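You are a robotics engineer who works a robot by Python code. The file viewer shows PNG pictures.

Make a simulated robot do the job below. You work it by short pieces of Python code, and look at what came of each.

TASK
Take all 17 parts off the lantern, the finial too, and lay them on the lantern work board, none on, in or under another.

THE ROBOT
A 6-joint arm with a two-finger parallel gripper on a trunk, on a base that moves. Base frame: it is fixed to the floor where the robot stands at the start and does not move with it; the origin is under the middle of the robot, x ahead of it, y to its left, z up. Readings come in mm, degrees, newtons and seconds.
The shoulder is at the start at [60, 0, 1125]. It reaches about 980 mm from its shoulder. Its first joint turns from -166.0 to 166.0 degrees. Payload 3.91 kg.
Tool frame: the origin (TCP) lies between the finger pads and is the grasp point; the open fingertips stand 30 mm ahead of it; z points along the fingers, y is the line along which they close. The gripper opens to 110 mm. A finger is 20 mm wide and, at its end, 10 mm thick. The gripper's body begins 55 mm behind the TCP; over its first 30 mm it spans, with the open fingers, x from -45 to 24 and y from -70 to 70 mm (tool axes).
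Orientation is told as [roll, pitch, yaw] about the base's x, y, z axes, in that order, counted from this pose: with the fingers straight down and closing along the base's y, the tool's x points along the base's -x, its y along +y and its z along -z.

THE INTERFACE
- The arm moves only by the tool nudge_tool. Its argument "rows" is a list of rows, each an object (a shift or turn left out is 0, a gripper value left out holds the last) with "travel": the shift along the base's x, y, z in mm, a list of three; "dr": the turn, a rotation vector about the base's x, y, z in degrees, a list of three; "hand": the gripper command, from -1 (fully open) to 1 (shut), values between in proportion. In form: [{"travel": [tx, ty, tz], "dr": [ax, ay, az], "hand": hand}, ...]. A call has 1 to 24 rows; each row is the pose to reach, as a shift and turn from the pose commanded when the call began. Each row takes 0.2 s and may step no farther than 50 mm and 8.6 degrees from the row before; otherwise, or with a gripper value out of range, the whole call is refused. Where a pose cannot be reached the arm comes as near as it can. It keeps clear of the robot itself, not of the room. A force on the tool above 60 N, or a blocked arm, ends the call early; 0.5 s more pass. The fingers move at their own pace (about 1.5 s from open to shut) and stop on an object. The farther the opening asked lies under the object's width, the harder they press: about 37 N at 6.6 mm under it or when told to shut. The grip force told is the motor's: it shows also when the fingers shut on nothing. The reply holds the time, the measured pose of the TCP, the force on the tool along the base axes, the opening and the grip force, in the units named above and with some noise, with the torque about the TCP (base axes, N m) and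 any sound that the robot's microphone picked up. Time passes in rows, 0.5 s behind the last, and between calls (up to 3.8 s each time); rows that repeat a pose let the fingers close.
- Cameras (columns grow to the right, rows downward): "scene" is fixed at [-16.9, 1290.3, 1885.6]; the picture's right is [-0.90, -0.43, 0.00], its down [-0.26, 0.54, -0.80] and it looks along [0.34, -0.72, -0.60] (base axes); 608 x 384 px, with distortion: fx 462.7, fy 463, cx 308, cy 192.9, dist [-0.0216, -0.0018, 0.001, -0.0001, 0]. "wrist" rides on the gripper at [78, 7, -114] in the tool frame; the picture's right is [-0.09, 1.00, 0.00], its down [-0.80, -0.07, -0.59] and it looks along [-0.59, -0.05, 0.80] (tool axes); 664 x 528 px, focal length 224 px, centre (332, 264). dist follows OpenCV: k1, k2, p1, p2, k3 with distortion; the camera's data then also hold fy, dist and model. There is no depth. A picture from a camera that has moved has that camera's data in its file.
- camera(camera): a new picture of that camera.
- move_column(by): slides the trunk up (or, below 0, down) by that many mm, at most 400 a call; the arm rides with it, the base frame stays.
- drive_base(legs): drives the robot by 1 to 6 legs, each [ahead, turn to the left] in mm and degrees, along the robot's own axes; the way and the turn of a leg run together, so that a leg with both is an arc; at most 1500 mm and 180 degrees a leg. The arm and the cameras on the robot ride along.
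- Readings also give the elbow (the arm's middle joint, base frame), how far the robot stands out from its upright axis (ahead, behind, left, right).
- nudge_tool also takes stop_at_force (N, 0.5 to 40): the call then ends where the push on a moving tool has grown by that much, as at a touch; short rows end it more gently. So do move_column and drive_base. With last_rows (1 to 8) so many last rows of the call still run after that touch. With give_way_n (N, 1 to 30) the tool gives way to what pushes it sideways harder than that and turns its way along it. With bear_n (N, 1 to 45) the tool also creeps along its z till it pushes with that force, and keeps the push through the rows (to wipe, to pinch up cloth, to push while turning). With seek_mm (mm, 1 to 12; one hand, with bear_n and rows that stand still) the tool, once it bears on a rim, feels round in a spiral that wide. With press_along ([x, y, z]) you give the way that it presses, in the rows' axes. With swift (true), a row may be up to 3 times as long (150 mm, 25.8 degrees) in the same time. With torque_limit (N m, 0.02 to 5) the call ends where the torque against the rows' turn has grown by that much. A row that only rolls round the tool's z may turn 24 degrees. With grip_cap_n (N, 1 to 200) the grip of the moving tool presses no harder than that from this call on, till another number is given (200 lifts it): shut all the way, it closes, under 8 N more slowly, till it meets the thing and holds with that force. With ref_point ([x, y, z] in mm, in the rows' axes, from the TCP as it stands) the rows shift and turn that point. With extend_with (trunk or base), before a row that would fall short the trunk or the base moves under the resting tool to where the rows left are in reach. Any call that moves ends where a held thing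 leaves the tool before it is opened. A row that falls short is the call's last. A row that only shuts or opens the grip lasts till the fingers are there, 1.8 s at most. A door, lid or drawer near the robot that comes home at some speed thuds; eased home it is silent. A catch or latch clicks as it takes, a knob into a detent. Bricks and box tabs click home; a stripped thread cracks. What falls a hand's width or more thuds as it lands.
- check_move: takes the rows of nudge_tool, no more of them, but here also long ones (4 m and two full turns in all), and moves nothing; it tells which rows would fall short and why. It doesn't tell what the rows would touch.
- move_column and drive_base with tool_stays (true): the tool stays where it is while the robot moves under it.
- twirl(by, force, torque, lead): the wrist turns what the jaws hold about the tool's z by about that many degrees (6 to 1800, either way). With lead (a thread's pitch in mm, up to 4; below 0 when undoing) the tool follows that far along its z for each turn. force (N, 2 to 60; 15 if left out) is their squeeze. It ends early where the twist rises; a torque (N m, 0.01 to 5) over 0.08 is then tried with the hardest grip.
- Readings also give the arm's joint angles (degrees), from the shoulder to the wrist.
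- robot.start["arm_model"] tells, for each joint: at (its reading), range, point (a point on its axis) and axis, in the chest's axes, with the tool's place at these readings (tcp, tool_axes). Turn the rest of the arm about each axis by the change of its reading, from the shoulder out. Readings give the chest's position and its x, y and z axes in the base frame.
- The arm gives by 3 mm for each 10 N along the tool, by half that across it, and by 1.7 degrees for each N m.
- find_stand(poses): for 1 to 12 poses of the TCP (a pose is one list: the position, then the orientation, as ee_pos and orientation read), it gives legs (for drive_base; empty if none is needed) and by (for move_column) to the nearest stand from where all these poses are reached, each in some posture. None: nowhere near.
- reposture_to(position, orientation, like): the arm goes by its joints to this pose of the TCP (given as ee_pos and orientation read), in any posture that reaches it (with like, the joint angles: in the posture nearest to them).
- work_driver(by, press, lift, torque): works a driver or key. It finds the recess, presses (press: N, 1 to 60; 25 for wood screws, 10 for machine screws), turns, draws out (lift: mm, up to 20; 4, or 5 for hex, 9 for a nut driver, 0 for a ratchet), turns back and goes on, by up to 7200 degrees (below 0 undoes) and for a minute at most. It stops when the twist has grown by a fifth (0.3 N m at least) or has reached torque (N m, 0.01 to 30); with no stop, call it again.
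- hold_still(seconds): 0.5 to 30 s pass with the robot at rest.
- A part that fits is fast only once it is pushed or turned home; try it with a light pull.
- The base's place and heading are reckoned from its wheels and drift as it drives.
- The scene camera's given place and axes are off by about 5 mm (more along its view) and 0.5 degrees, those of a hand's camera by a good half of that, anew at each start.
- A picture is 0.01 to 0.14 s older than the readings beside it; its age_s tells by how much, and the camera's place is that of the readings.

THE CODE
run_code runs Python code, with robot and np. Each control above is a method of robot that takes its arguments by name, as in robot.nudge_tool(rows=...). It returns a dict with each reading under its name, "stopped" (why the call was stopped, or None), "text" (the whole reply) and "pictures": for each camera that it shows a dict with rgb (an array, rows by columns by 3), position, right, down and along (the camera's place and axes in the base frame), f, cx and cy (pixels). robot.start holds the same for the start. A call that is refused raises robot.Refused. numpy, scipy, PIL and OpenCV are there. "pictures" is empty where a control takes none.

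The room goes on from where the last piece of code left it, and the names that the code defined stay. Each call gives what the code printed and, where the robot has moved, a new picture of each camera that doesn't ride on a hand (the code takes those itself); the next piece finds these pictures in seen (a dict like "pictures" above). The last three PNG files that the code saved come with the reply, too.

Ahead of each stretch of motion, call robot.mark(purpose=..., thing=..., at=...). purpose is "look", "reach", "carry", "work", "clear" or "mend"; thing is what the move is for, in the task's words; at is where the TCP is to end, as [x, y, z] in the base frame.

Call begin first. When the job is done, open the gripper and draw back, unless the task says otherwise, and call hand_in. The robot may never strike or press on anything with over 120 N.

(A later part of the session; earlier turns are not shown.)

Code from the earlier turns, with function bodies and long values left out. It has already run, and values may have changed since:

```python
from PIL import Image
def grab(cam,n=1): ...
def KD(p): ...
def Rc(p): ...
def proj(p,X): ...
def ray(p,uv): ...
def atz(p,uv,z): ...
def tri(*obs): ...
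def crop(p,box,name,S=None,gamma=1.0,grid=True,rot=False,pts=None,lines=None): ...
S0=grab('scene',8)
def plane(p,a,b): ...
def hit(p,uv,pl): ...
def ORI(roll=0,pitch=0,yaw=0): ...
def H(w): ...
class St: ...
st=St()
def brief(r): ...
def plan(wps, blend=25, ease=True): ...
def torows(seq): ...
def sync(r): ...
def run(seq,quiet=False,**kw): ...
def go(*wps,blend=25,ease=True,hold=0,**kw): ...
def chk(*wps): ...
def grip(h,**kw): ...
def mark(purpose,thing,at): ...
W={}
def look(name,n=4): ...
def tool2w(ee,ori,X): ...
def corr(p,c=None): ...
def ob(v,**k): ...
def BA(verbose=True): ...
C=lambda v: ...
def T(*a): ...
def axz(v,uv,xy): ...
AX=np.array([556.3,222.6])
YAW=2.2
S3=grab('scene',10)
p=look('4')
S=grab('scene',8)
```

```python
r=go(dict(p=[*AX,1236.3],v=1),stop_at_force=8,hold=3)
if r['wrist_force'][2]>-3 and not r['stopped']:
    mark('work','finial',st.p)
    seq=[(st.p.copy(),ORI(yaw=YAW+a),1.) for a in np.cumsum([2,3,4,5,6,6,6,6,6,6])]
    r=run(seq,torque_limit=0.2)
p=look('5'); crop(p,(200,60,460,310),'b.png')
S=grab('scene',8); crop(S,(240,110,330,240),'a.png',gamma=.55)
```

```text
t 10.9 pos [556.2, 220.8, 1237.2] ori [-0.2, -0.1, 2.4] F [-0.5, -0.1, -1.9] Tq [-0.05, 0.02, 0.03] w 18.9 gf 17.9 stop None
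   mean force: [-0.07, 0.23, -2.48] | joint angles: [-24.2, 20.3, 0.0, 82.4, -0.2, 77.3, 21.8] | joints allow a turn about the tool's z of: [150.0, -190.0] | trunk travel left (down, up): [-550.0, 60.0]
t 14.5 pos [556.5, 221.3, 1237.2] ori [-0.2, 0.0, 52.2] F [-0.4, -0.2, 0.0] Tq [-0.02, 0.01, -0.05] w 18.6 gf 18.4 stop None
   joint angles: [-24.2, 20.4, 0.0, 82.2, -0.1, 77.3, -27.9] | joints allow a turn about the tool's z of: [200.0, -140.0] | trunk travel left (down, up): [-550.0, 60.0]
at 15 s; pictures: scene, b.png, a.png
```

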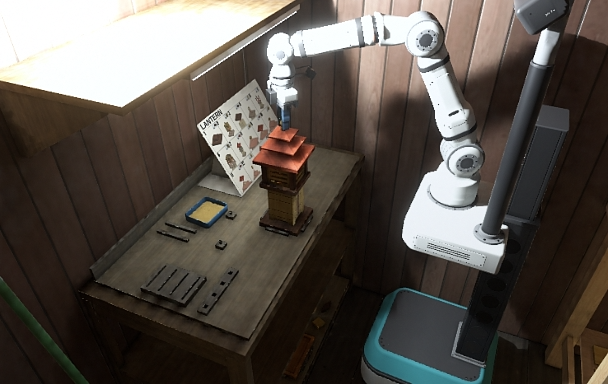

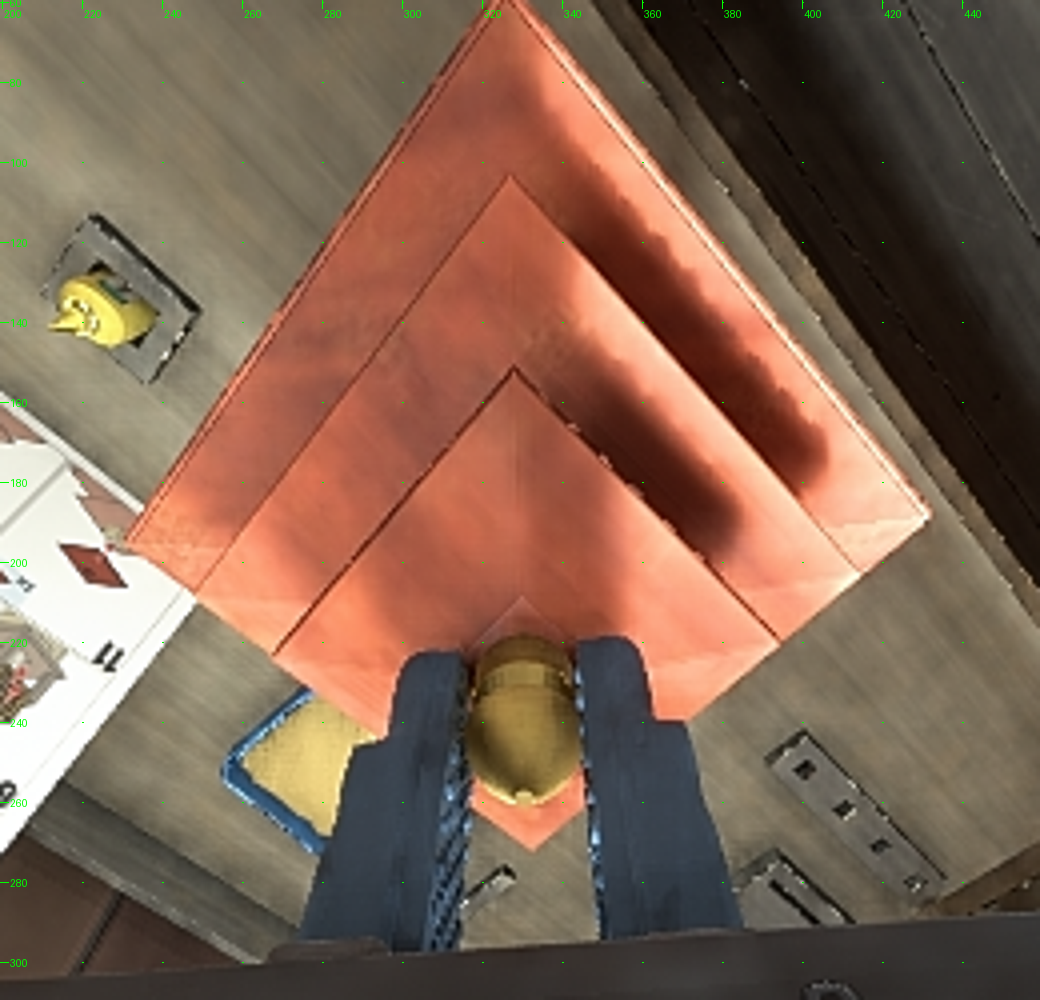

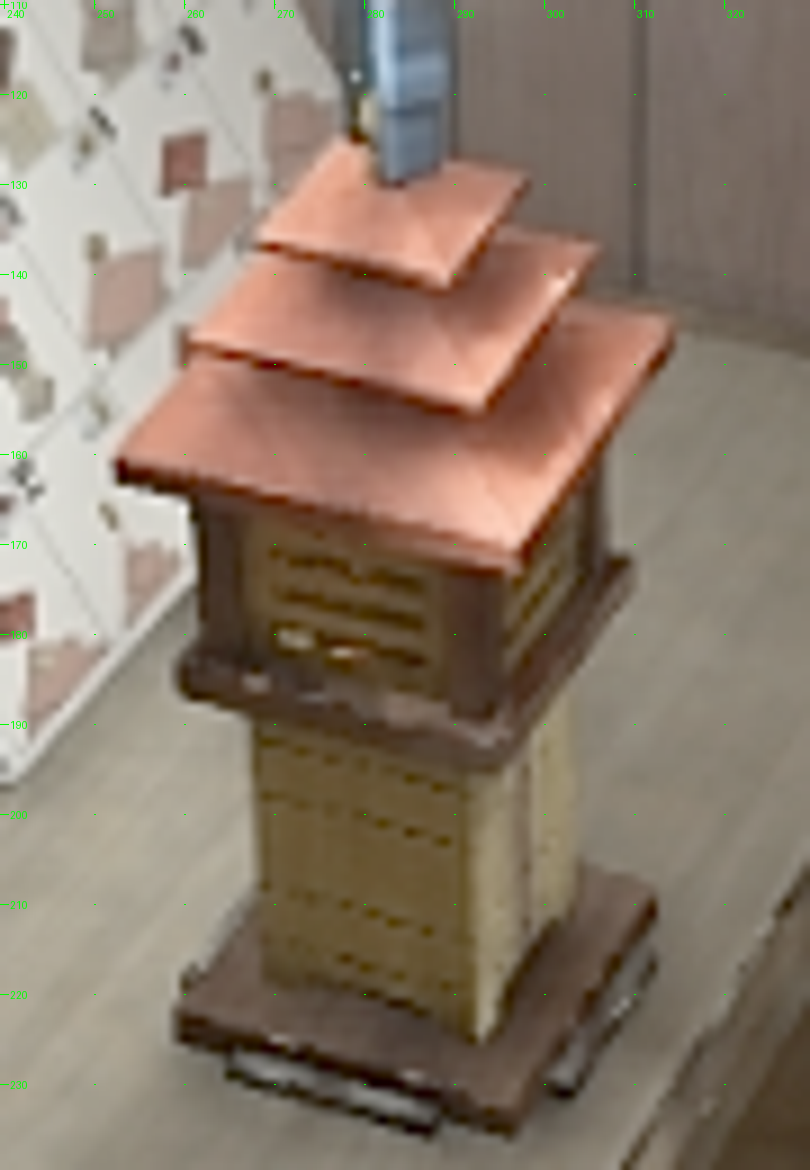

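```python
p=look('5',16)
def side(ps,box,name,S=14,norm=True):
    ims=[]
    for q in ps:
        a=q['rgb'][box[1]:box[3],box[0]:box[2]].astype(float)
        if norm: a=np.clip(a/np.percentile(a[a.shape[0]//3:2*a.shape[0]//3,a.shape[1]//3:2*a.shape[1]//3],99)*230,0,255)
        ims.append(np.array(Image.fromarray(a.astype(np.uint8)).resize((a.shape[1]*S,a.shape[0]*S),Image.BICUBIC)))
    Image.fromarray(np.hstack(ims)).save(name)
side([W['3'],W['4'],W['5']],(312,208,350,268),'a.png',S=12)
print(st.last['text'])
```

```text
time: 14.5
ee_pos: [556.5, 221.3, 1237.2]
orientation: [-0.2, 0.0, 52.2]
wrist_force: [-0.4, -0.2, 0.0]
ft_torque: [-0.02, 0.01, -0.05]
grip_width: 18.6
gripper_force: 18.4
joint angles: [-24.2, 20.4, 0.0, 82.2, -0.1, 77.3, -27.9]
elbow: [219.6, 71.8, 1485.8]
joints allow a turn about the tool's z of: [200.0, -140.0]
trunk travel left (down, up): [-550.0, 60.0]
robot x, y, heading: [-3.1, -1.8, 0.1]
stands out: [616.0, 260.0, 276.0, 263.0]
chest position: [0.4, 0.5, 1125.4]
chest axes: [[1.0, 0.0, -0.0002], [0.0, 1.0, -0.0001], [0.0002, 0.0001, 1.0]]
at 15 s; pictures: a.png
```

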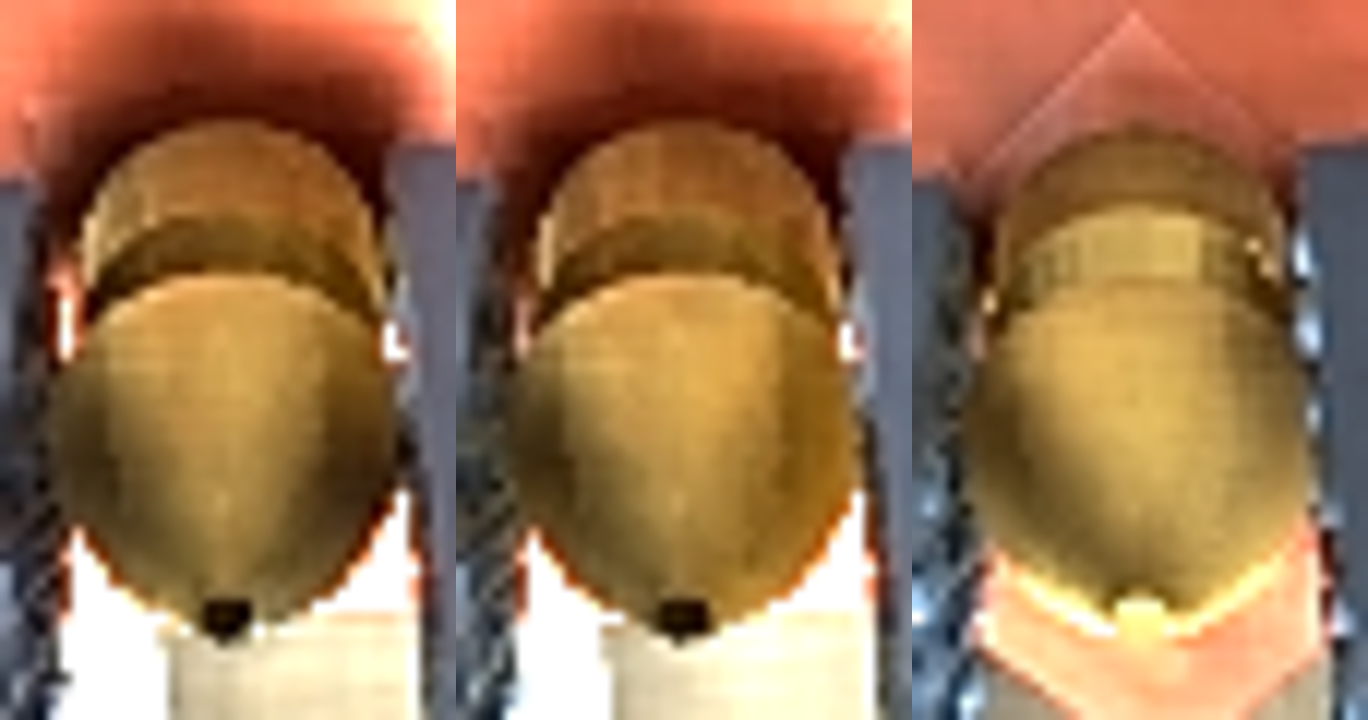

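```python
seq=[(st.p.copy(),ORI(yaw=YAW+50+a),1.) for a in np.cumsum([3,5,6,6,6,6,4,3,2])]
r=run(seq,torque_limit=0.15)
if not r['stopped']:
    r=go(dict(p=[*AX,1240.3],v=1.4),stop_at_force=6,hold=3)
p=look('6'); crop(p,(200,60,460,310),'b.png')
S=grab('scene',8); crop(S,(240,110,330,240),'a.png',gamma=.55)
```

```text
t 15.7 pos [556.5, 221.1, 1237.6] ori [0.0, 0.0, 61.3] F [-0.2, 1.0, -4.1] Tq [-0.04, 0.0, -0.02] w 18.7 gf 18.4 stop stopped in row 4: the torque grew by the amount asked; the commanded pose is now the measured one
   joint angles: [-24.2, 20.3, 0.0, 82.2, -0.1, 77.4, -37.1] | joints allow a turn about the tool's z of: [210.0, -130.0] | trunk travel left (down, up): [-550.0, 60.0] | stopped in row 4: the torque grew by the amount asked; the commanded pose is now the measured one
at 16 s; pictures: scene, b.png, a.png
```

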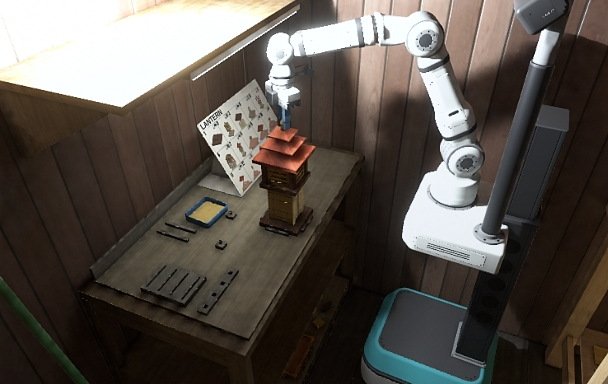

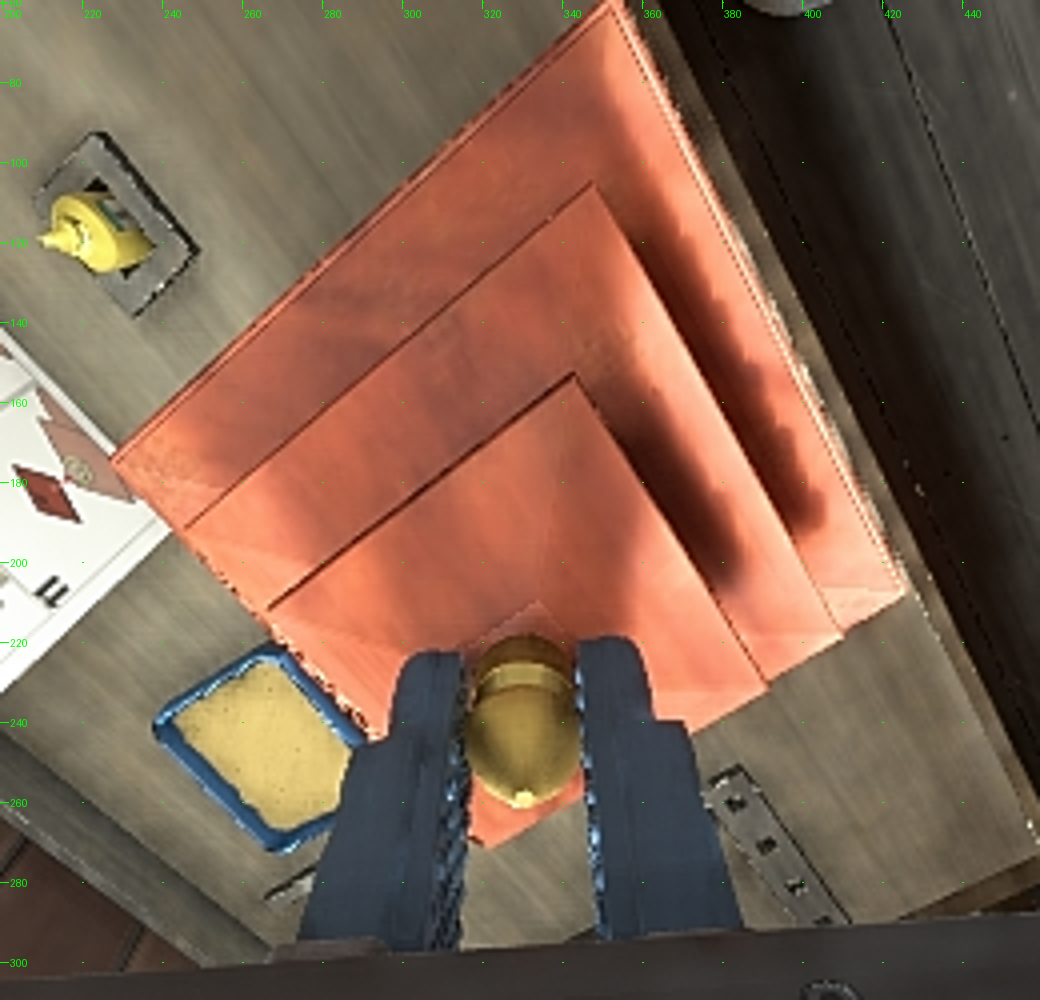

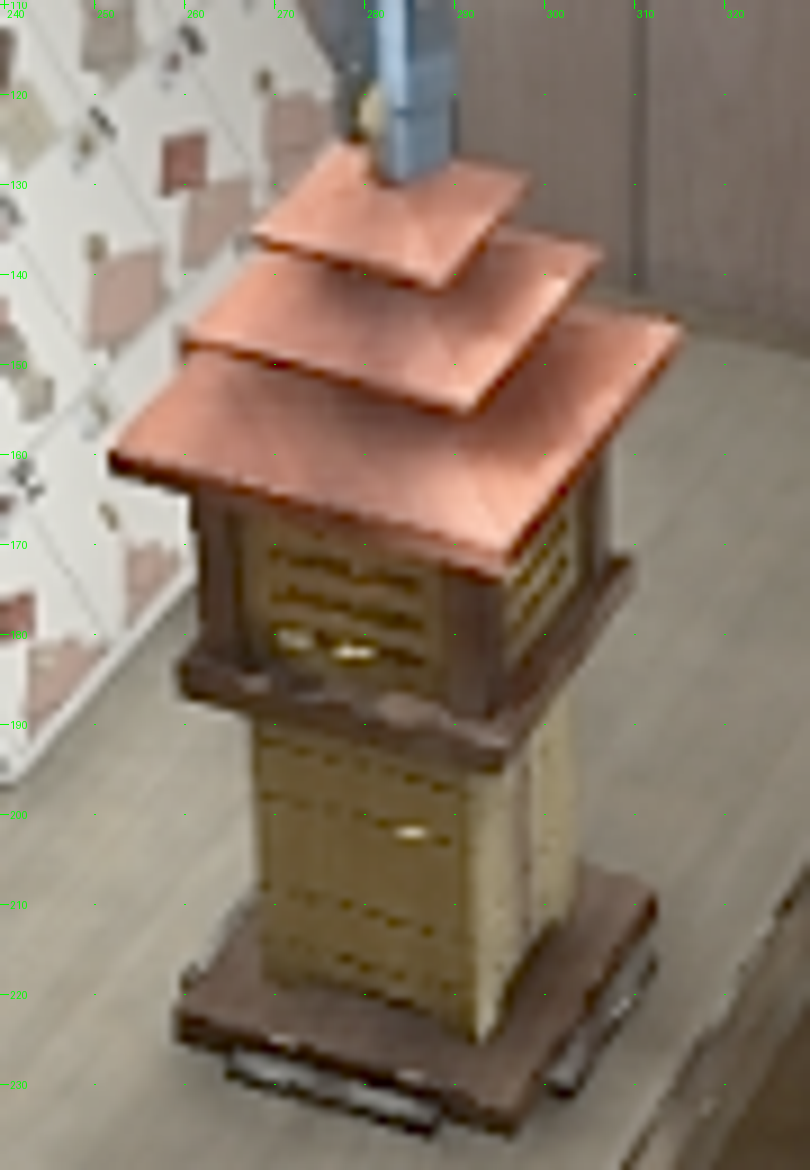

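```python
p=look('6',24)
from scipy.ndimage import gaussian_filter
ims=[]
for v in ['2','3','4','5','6']:
    a=W[v]['rgb'][210:266,312:350].astype(float).mean(2)
    a=np.log(a+5); a=a-gaussian_filter(a,2.0)
    ims.append(np.array(Image.fromarray(np.clip(128+a*1200,0,255).astype(np.uint8)).resize((38*9,56*9),Image.BICUBIC)))
Image.fromarray(np.hstack(ims)).save('a.png')
side([W['4'],W['5'],W['6']],(312,208,350,268),'b.png',S=12)
```

```text
at 16 s; pictures: a.png, b.png
```

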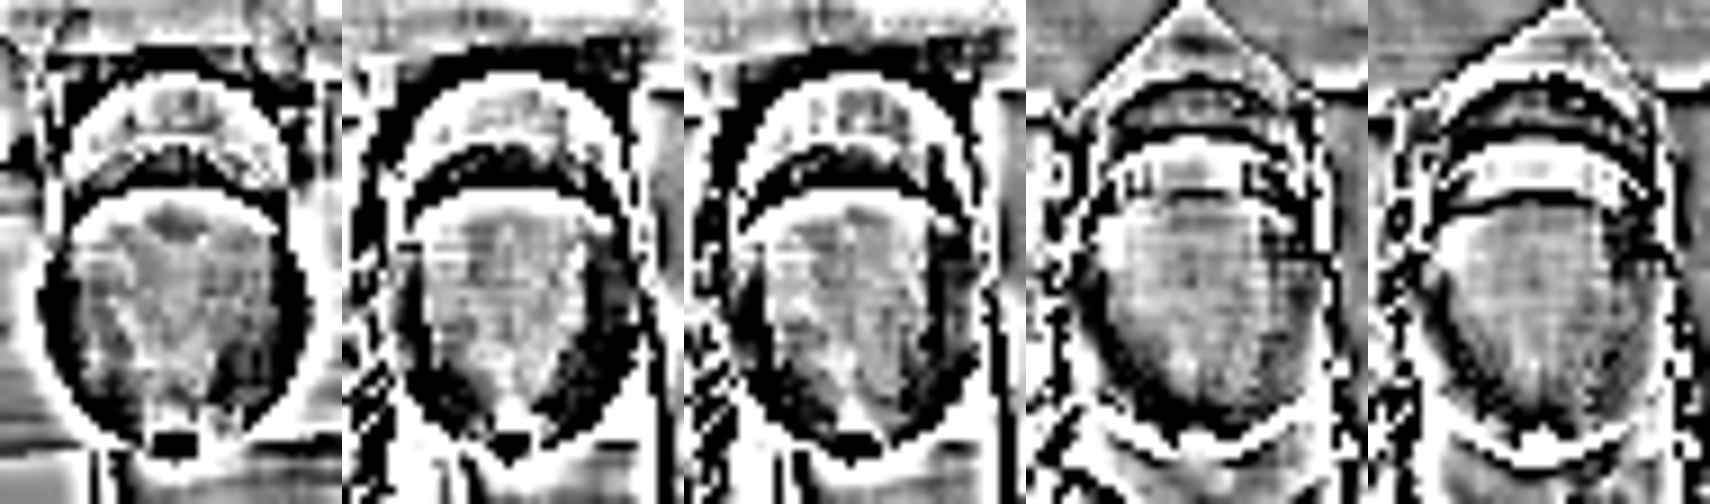

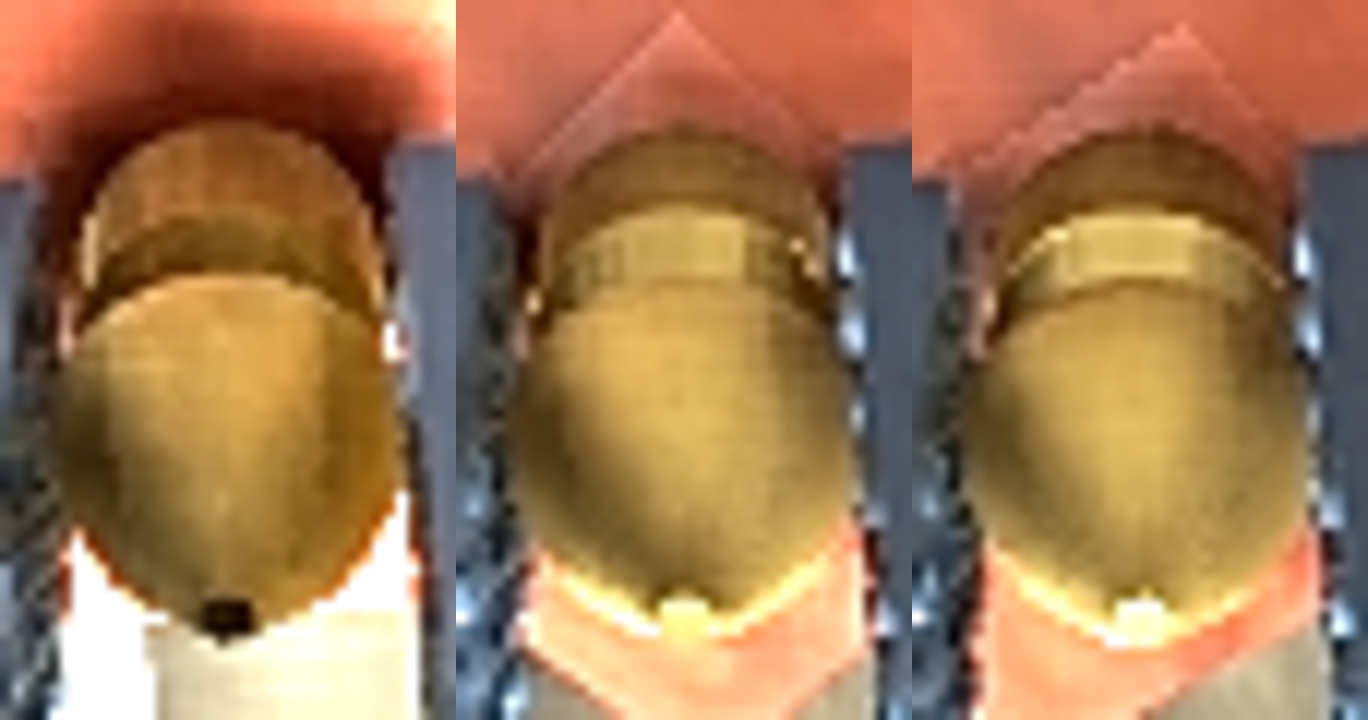

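```python
mark('work','finial',[*AX,1243])
r=go(dict(p=[st.p[0],st.p[1],1243],v=2),stop_at_force=6,hold=3)
p=look('7'); side([W['6'],W['7']],(250,140,410,280),'b.png',S=4,norm=False)
```

```text
t 17.2 pos [556.0, 222.0, 1243.6] ori [0.0, -0.1, 61.3] F [-0.2, -0.3, -3.5] Tq [0.03, -0.01, -0.02] w 18.7 gf 18.9 stop None
   mean force: [-0.39, 0.22, -3.93] | joint angles: [-24.2, 20.2, 0.0, 81.7, -0.1, 78.1, -37.1] | joints allow a turn about the tool's z of: [210.0, -130.0] | trunk travel left (down, up): [-550.0, 60.0]
at 17 s; pictures: scene, b.png
```

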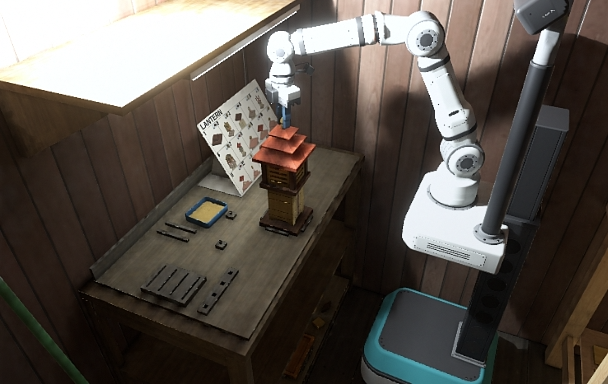

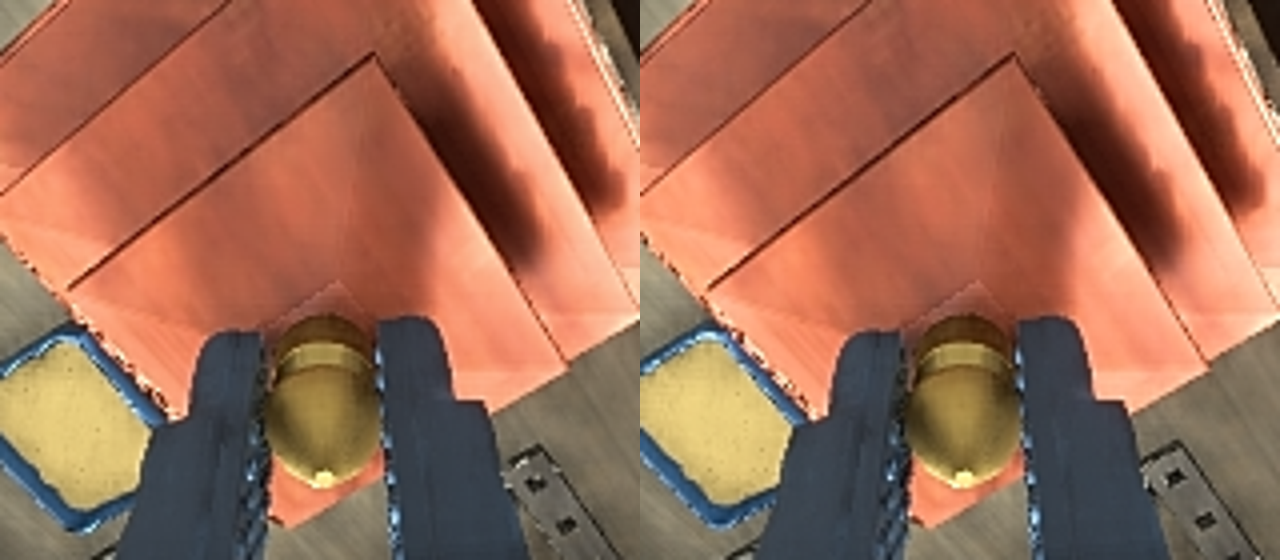

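```python
mark('work','finial',[*AX,1236])
r=go(dict(p=[st.p[0],st.p[1],1235.8],v=2.5),stop_at_force=9,hold=3,grip_cap_n=200)
y0=st.R.as_euler('xyz',degrees=True)[2]
seq=[(st.p.copy(),ORI(yaw=y0+a),1.) for a in np.cumsum([2,3,4,4,4,4,4,4,4,4,4,4,4,4,4,3])]
r=run(seq,torque_limit=0.3)
p=look('8',12); side([W['6'],W['8']],(312,208,350,268),'b.png',S=12)
crop(p,(200,60,460,310),'c.png')
S=grab('scene',8); crop(S,(240,110,330,240),'a.png',gamma=.55)
```

```text
t 18.8 pos [556.9, 222.0, 1238.1] ori [0.0, -0.1, 61.3] F [-0.8, -0.4, 0.1] Tq [0.04, 0.0, 0.03] w 18.6 gf 36.7 stop None
   mean force: [0.02, 0.19, -0.11] | joint angles: [-24.2, 20.3, 0.0, 82.4, -0.1, 77.3, -37.2] | joints allow a turn about the tool's z of: [210.0, -130.0] | trunk travel left (down, up): [-550.0, 60.0]
t 23.9 pos [557.2, 222.0, 1238.2] ori [-0.2, 0.0, 121.3] F [1.6, -0.3, 1.3] Tq [0.01, -0.02, -0.01] w 18.6 gf 36.5 stop None
   joint angles: [-24.1, 20.2, 0.0, 82.4, 0.0, 77.1, -97.1] | joints allow a turn about the tool's z of: [270.0, -70.0] | trunk travel left (down, up): [-550.0, 60.0]
at 24 s; pictures: scene, b.png, c.png, a.png
```

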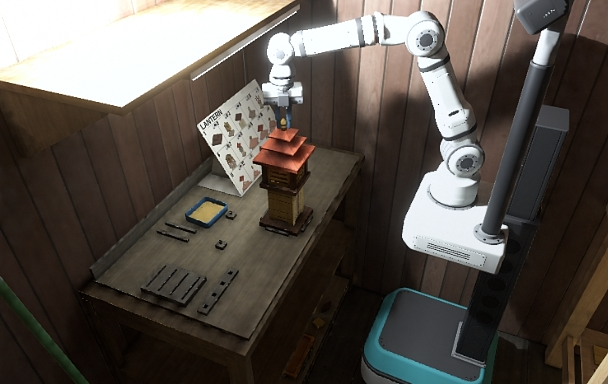

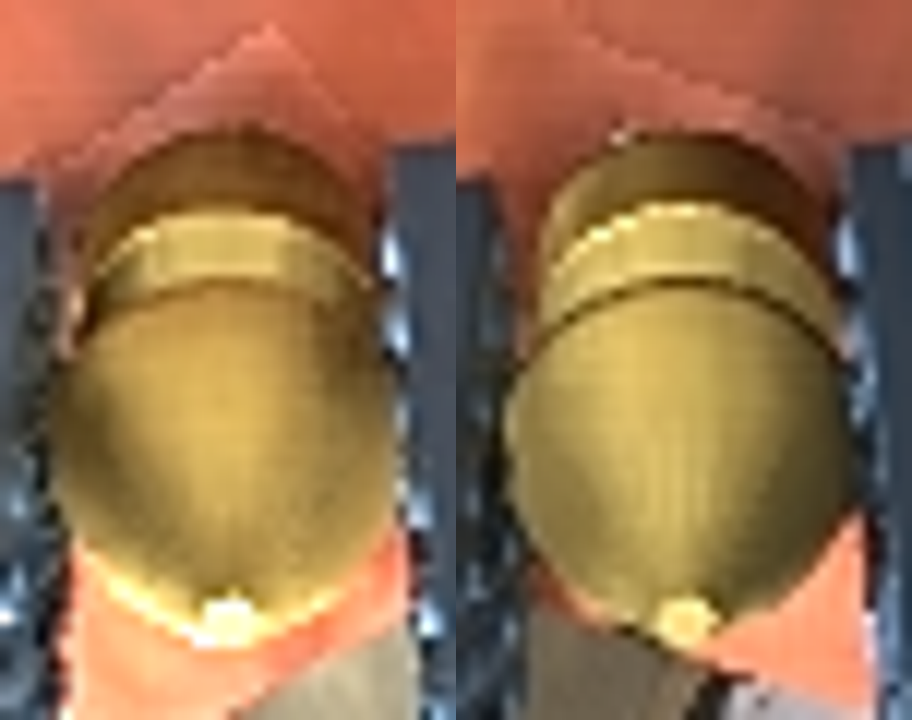

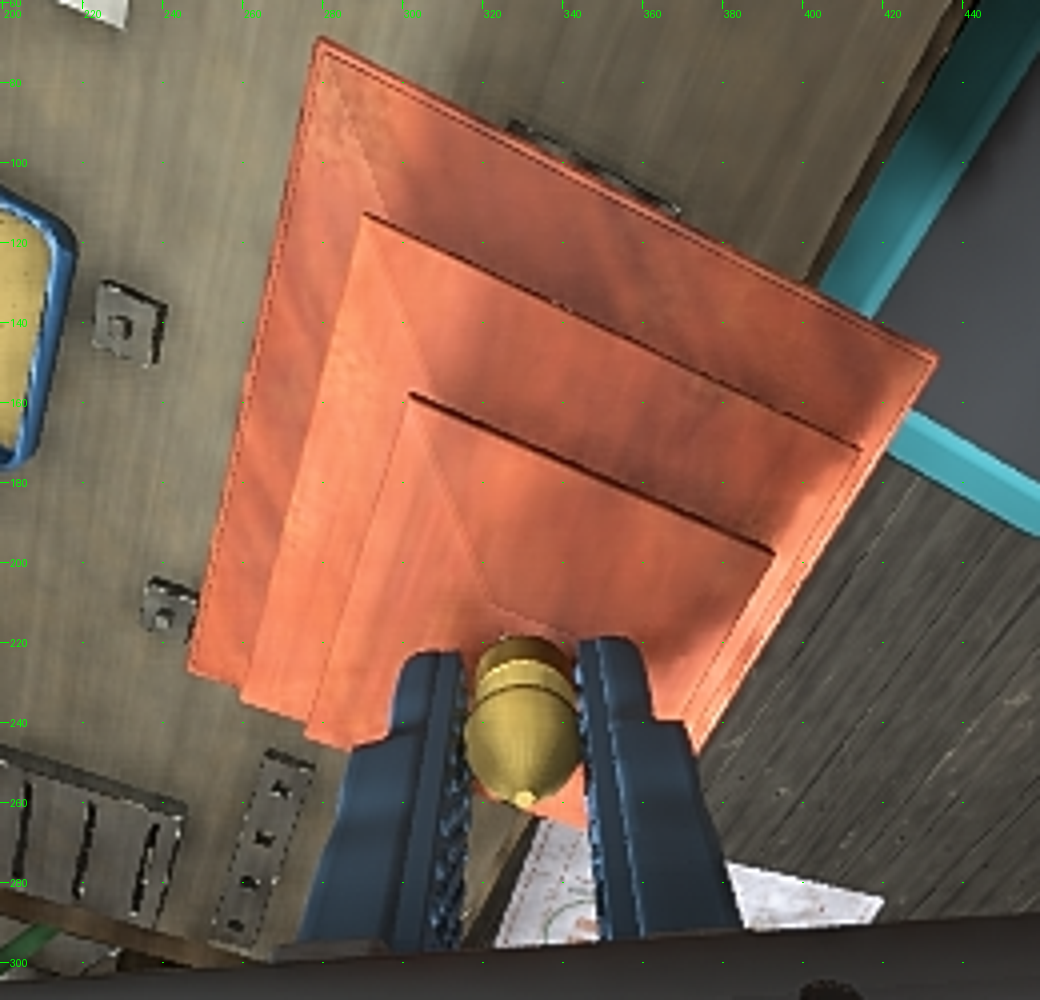

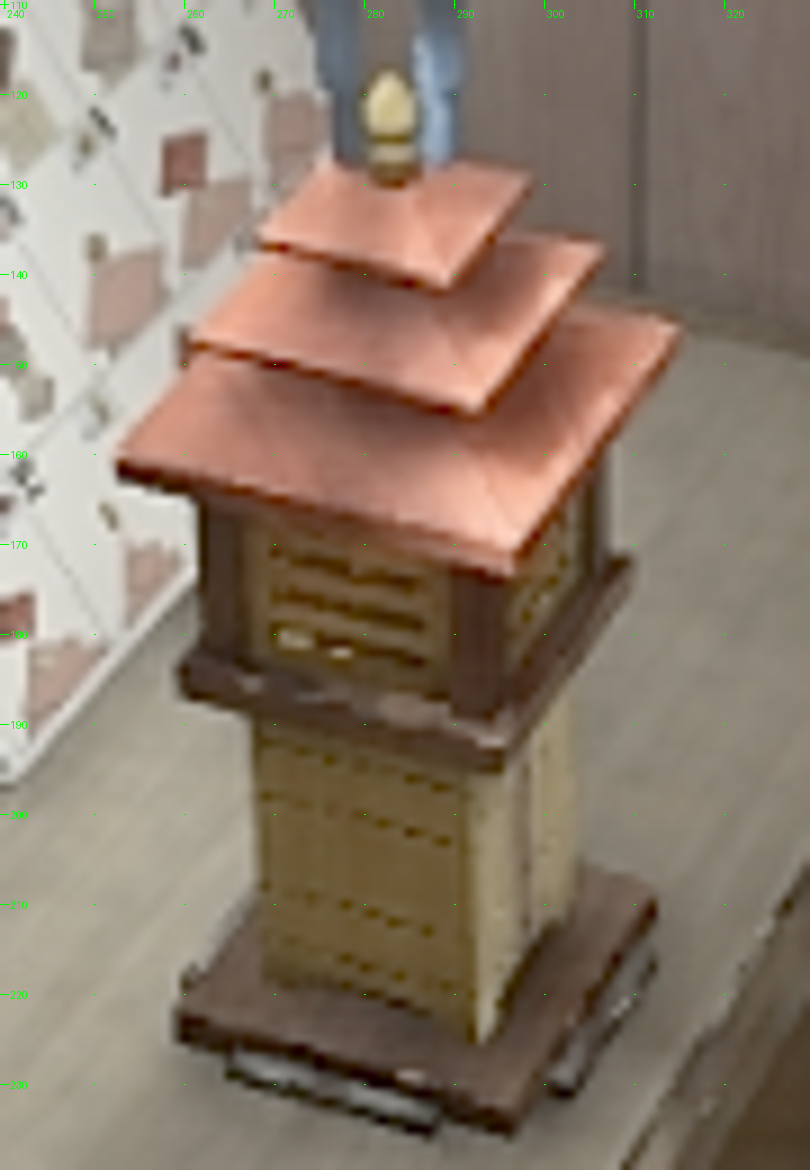

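```python
y0=121.3
seq=[(st.p.copy(),ORI(yaw=y0+a),1.) for a in np.cumsum([4,8,12,14,14,9,3,0,0,0,0])]
r=run(seq,torque_limit=0.35)
p=look('9',12); side([W['8'],W['9']],(312,200,350,268),'b.png',S=12)
S=grab('scene',8); crop(S,(250,70,320,170),'a.png',gamma=.6)
```

```text
t 27.0 pos [557.2, 222.4, 1238.2] ori [0.0, 0.1, -174.4] F [1.2, -0.5, 1.6] Tq [-0.01, 0.0, -0.03] w 17.9 gf 37.2 stop None
   mean force: [0.44, 0.62, 0.83] | joint angles: [-24.1, 20.3, 0.0, 82.3, 0.1, 77.3, -161.5] | joints allow a turn about the tool's z of: [330.0, -10.0] | trunk travel left (down, up): [-550.0, 60.0]
at 27 s; pictures: scene, b.png, a.png
```

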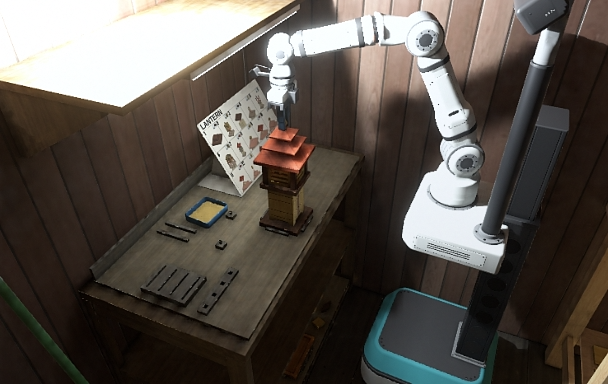

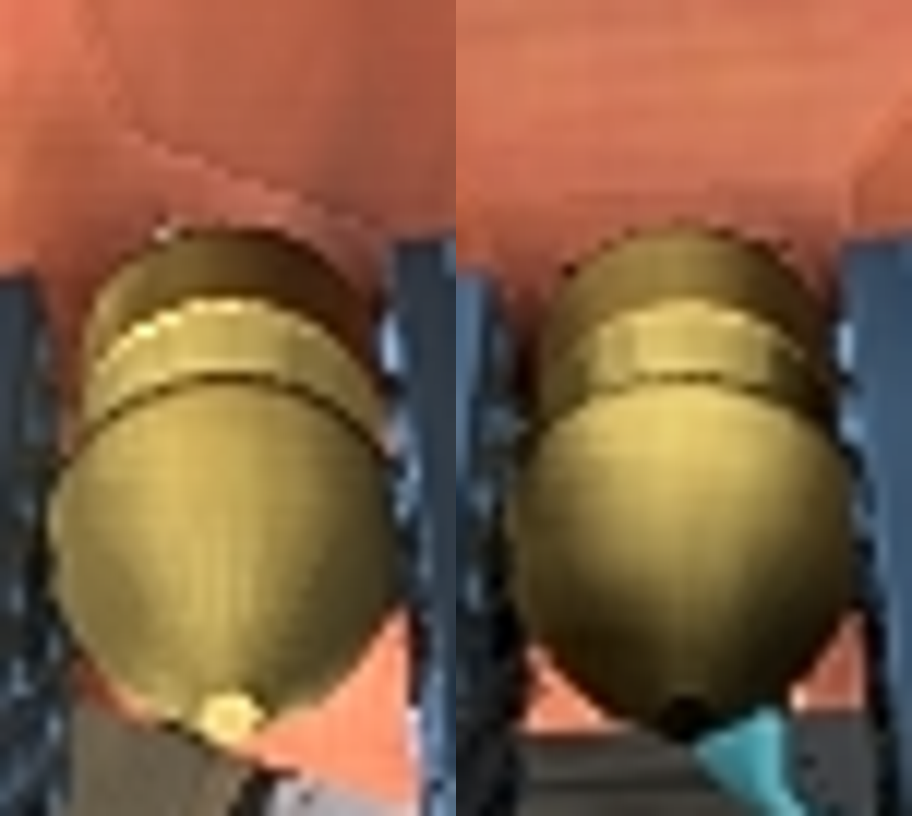

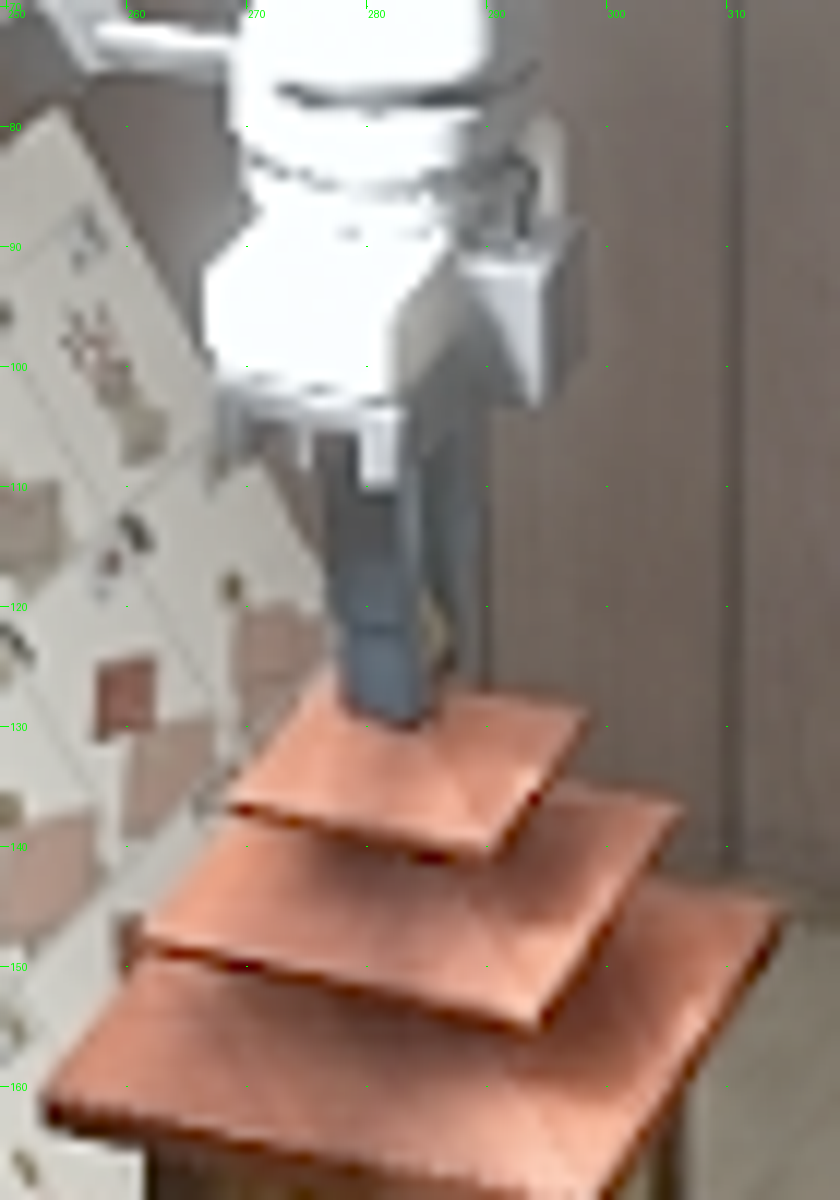

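```python
crop(S,(240,110,330,240),'a.png',gamma=.55)
def sq(c,half,z,yaw):
    a=np.radians(yaw); M=np.array([[np.cos(a),-np.sin(a)],[np.sin(a),np.cos(a)]])
    return [[*(np.array(c)+M@np.array(q)*half),z] for q in [(-1,-1),(1,-1),(1,1),(-1,1),(-1,-1)]]
L=[sq(AX,35.2,1189.6,YAW),sq(AX,53,1156.2,YAW),sq(AX,74.5,1118,YAW)]
crop(C('9'),(200,60,460,310),'b.png',lines=L)
crop(C('2'),(200,60,460,310),'c.png',lines=L)
```

```text
at 27 s; pictures: a.png, b.png, c.png
```

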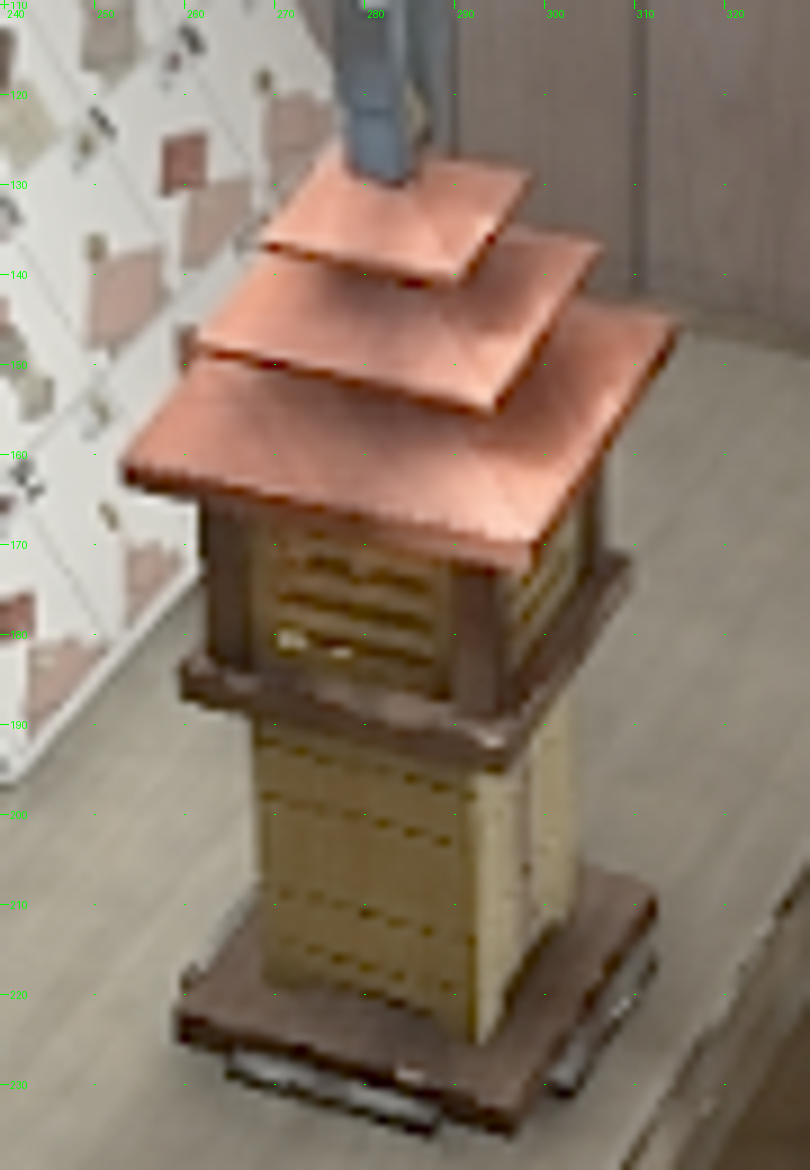

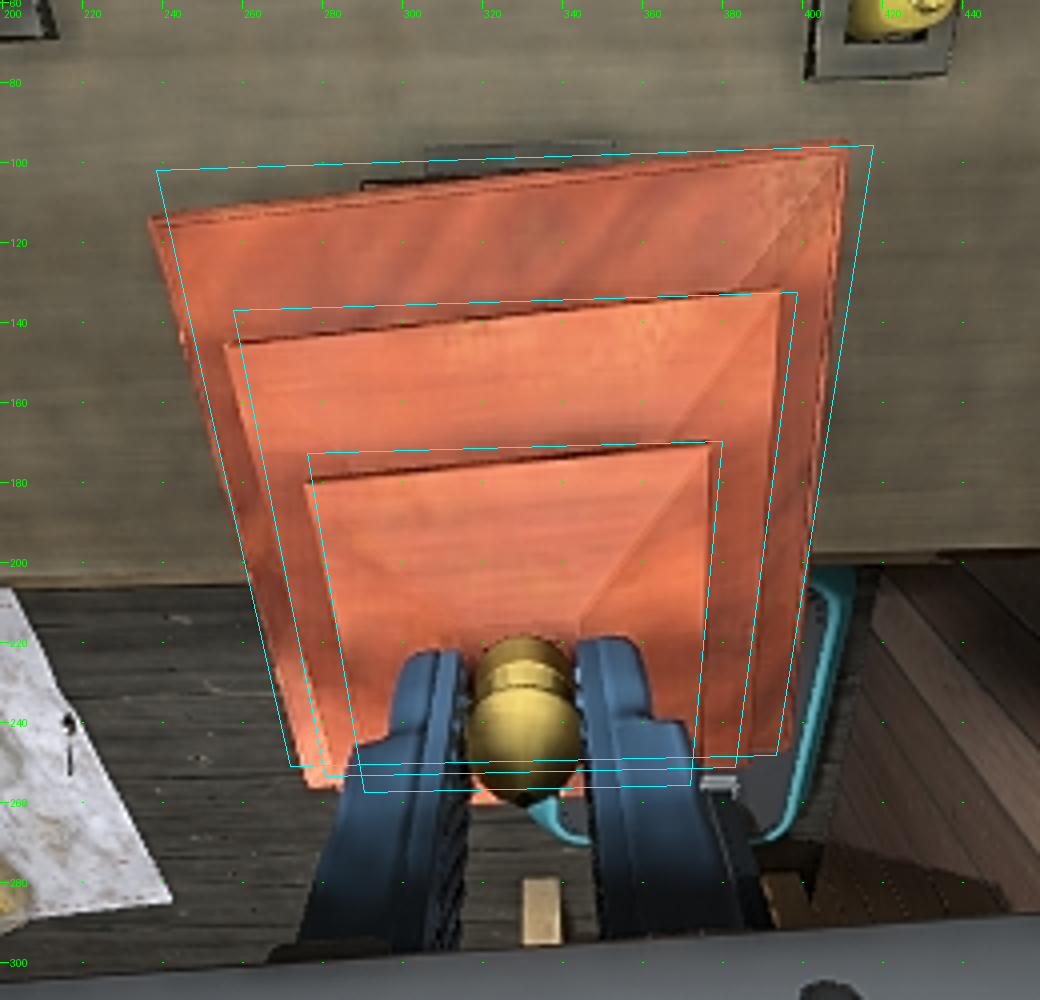

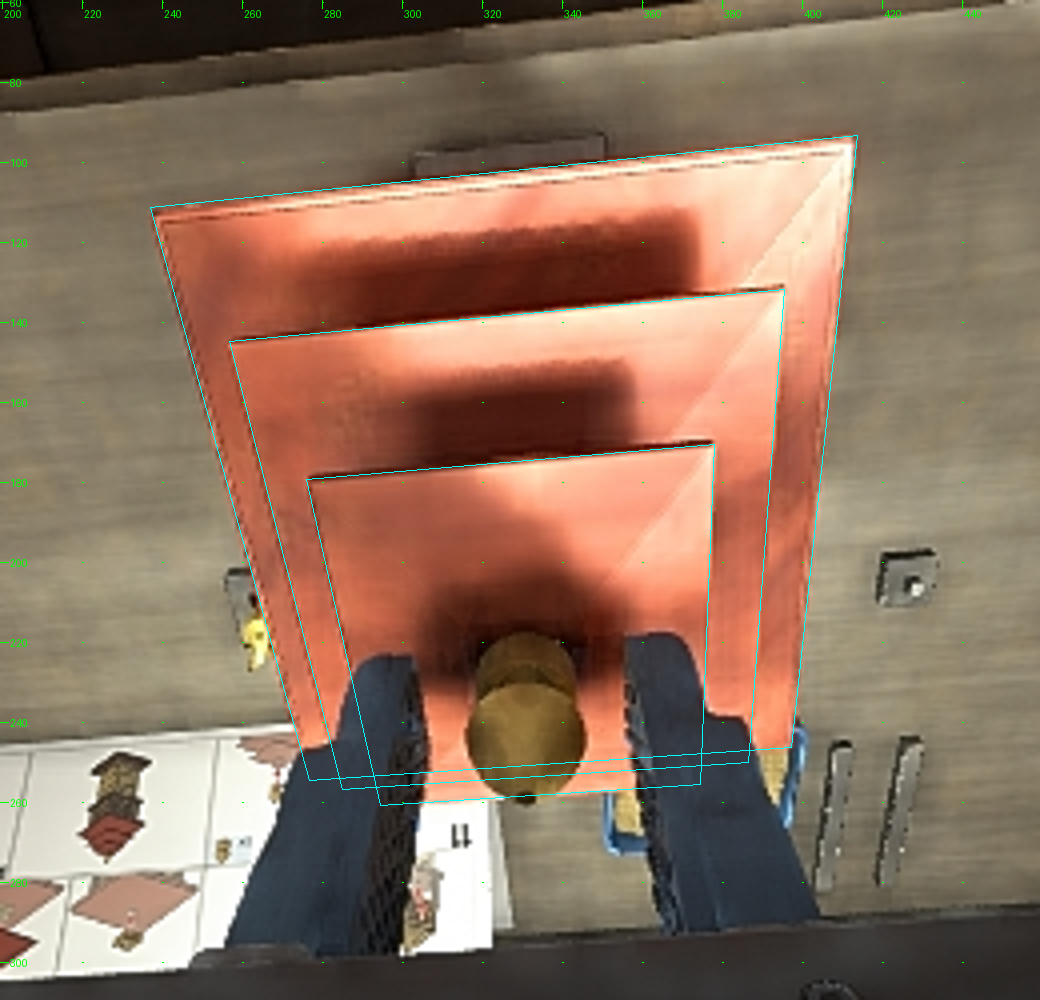

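```python
def roll_rows(total,hand,step=22,dz=0,pre=(),ramp=True,hold=0):
    n=int(np.ceil(abs(total)/step))+(1 if ramp else 0)
    w=np.ones(n)
    if ramp: w[0]=w[-1]=.5
    f=np.cumsum(w)/w.sum()
    rows=[dict(hand=h) for h in pre]+[dict(travel=[0,0,round(dz*k,3)],dr=[0,0,round(total*k,3)],hand=hand) for k in f]
    return rows+[rows[-1]]*hold
def roll(total,hand,dz=0,step=22,pre=(),hold=0,**kw):
    r=robot.nudge_tool(rows=roll_rows(total,hand,step,dz,pre,hold=hold),**kw); st.last=r; st.h=hand
    st.R=ORI(yaw=total)*st.R; st.p=st.p+[0,0,dz]
    if r['stopped']: sync(r)
    brief(r); return r
mark('work','finial',[557,222,1238])
r=roll(-318,H(32),pre=[H(32)])
p=look('10',12)
crop(C('10'),(200,60,460,310),'b.png',lines=L)
side([W['2'],W['10']],(305,200,357,268),'a.png',S=12)
S10=grab('scene',12); side([S0,S10],(265,108,301,145),'c.png',S=18,norm=False)
```

```text
t 32.1 pos [556.9, 223.1, 1236.5] ori [-0.1, -0.2, -132.7] F [-0.6, -0.2, -0.7] Tq [-0.03, -0.01, -0.01] w 32.3 gf 0.2 stop None
   joint angles: [-24.2, 20.5, 0.0, 82.3, -0.1, 77.3, 156.9] | joints allow a turn about the tool's z of: [10.0, -320.0] | trunk travel left (down, up): [-550.0, 60.0]
at 32 s; pictures: scene, b.png, a.png, c.png
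```

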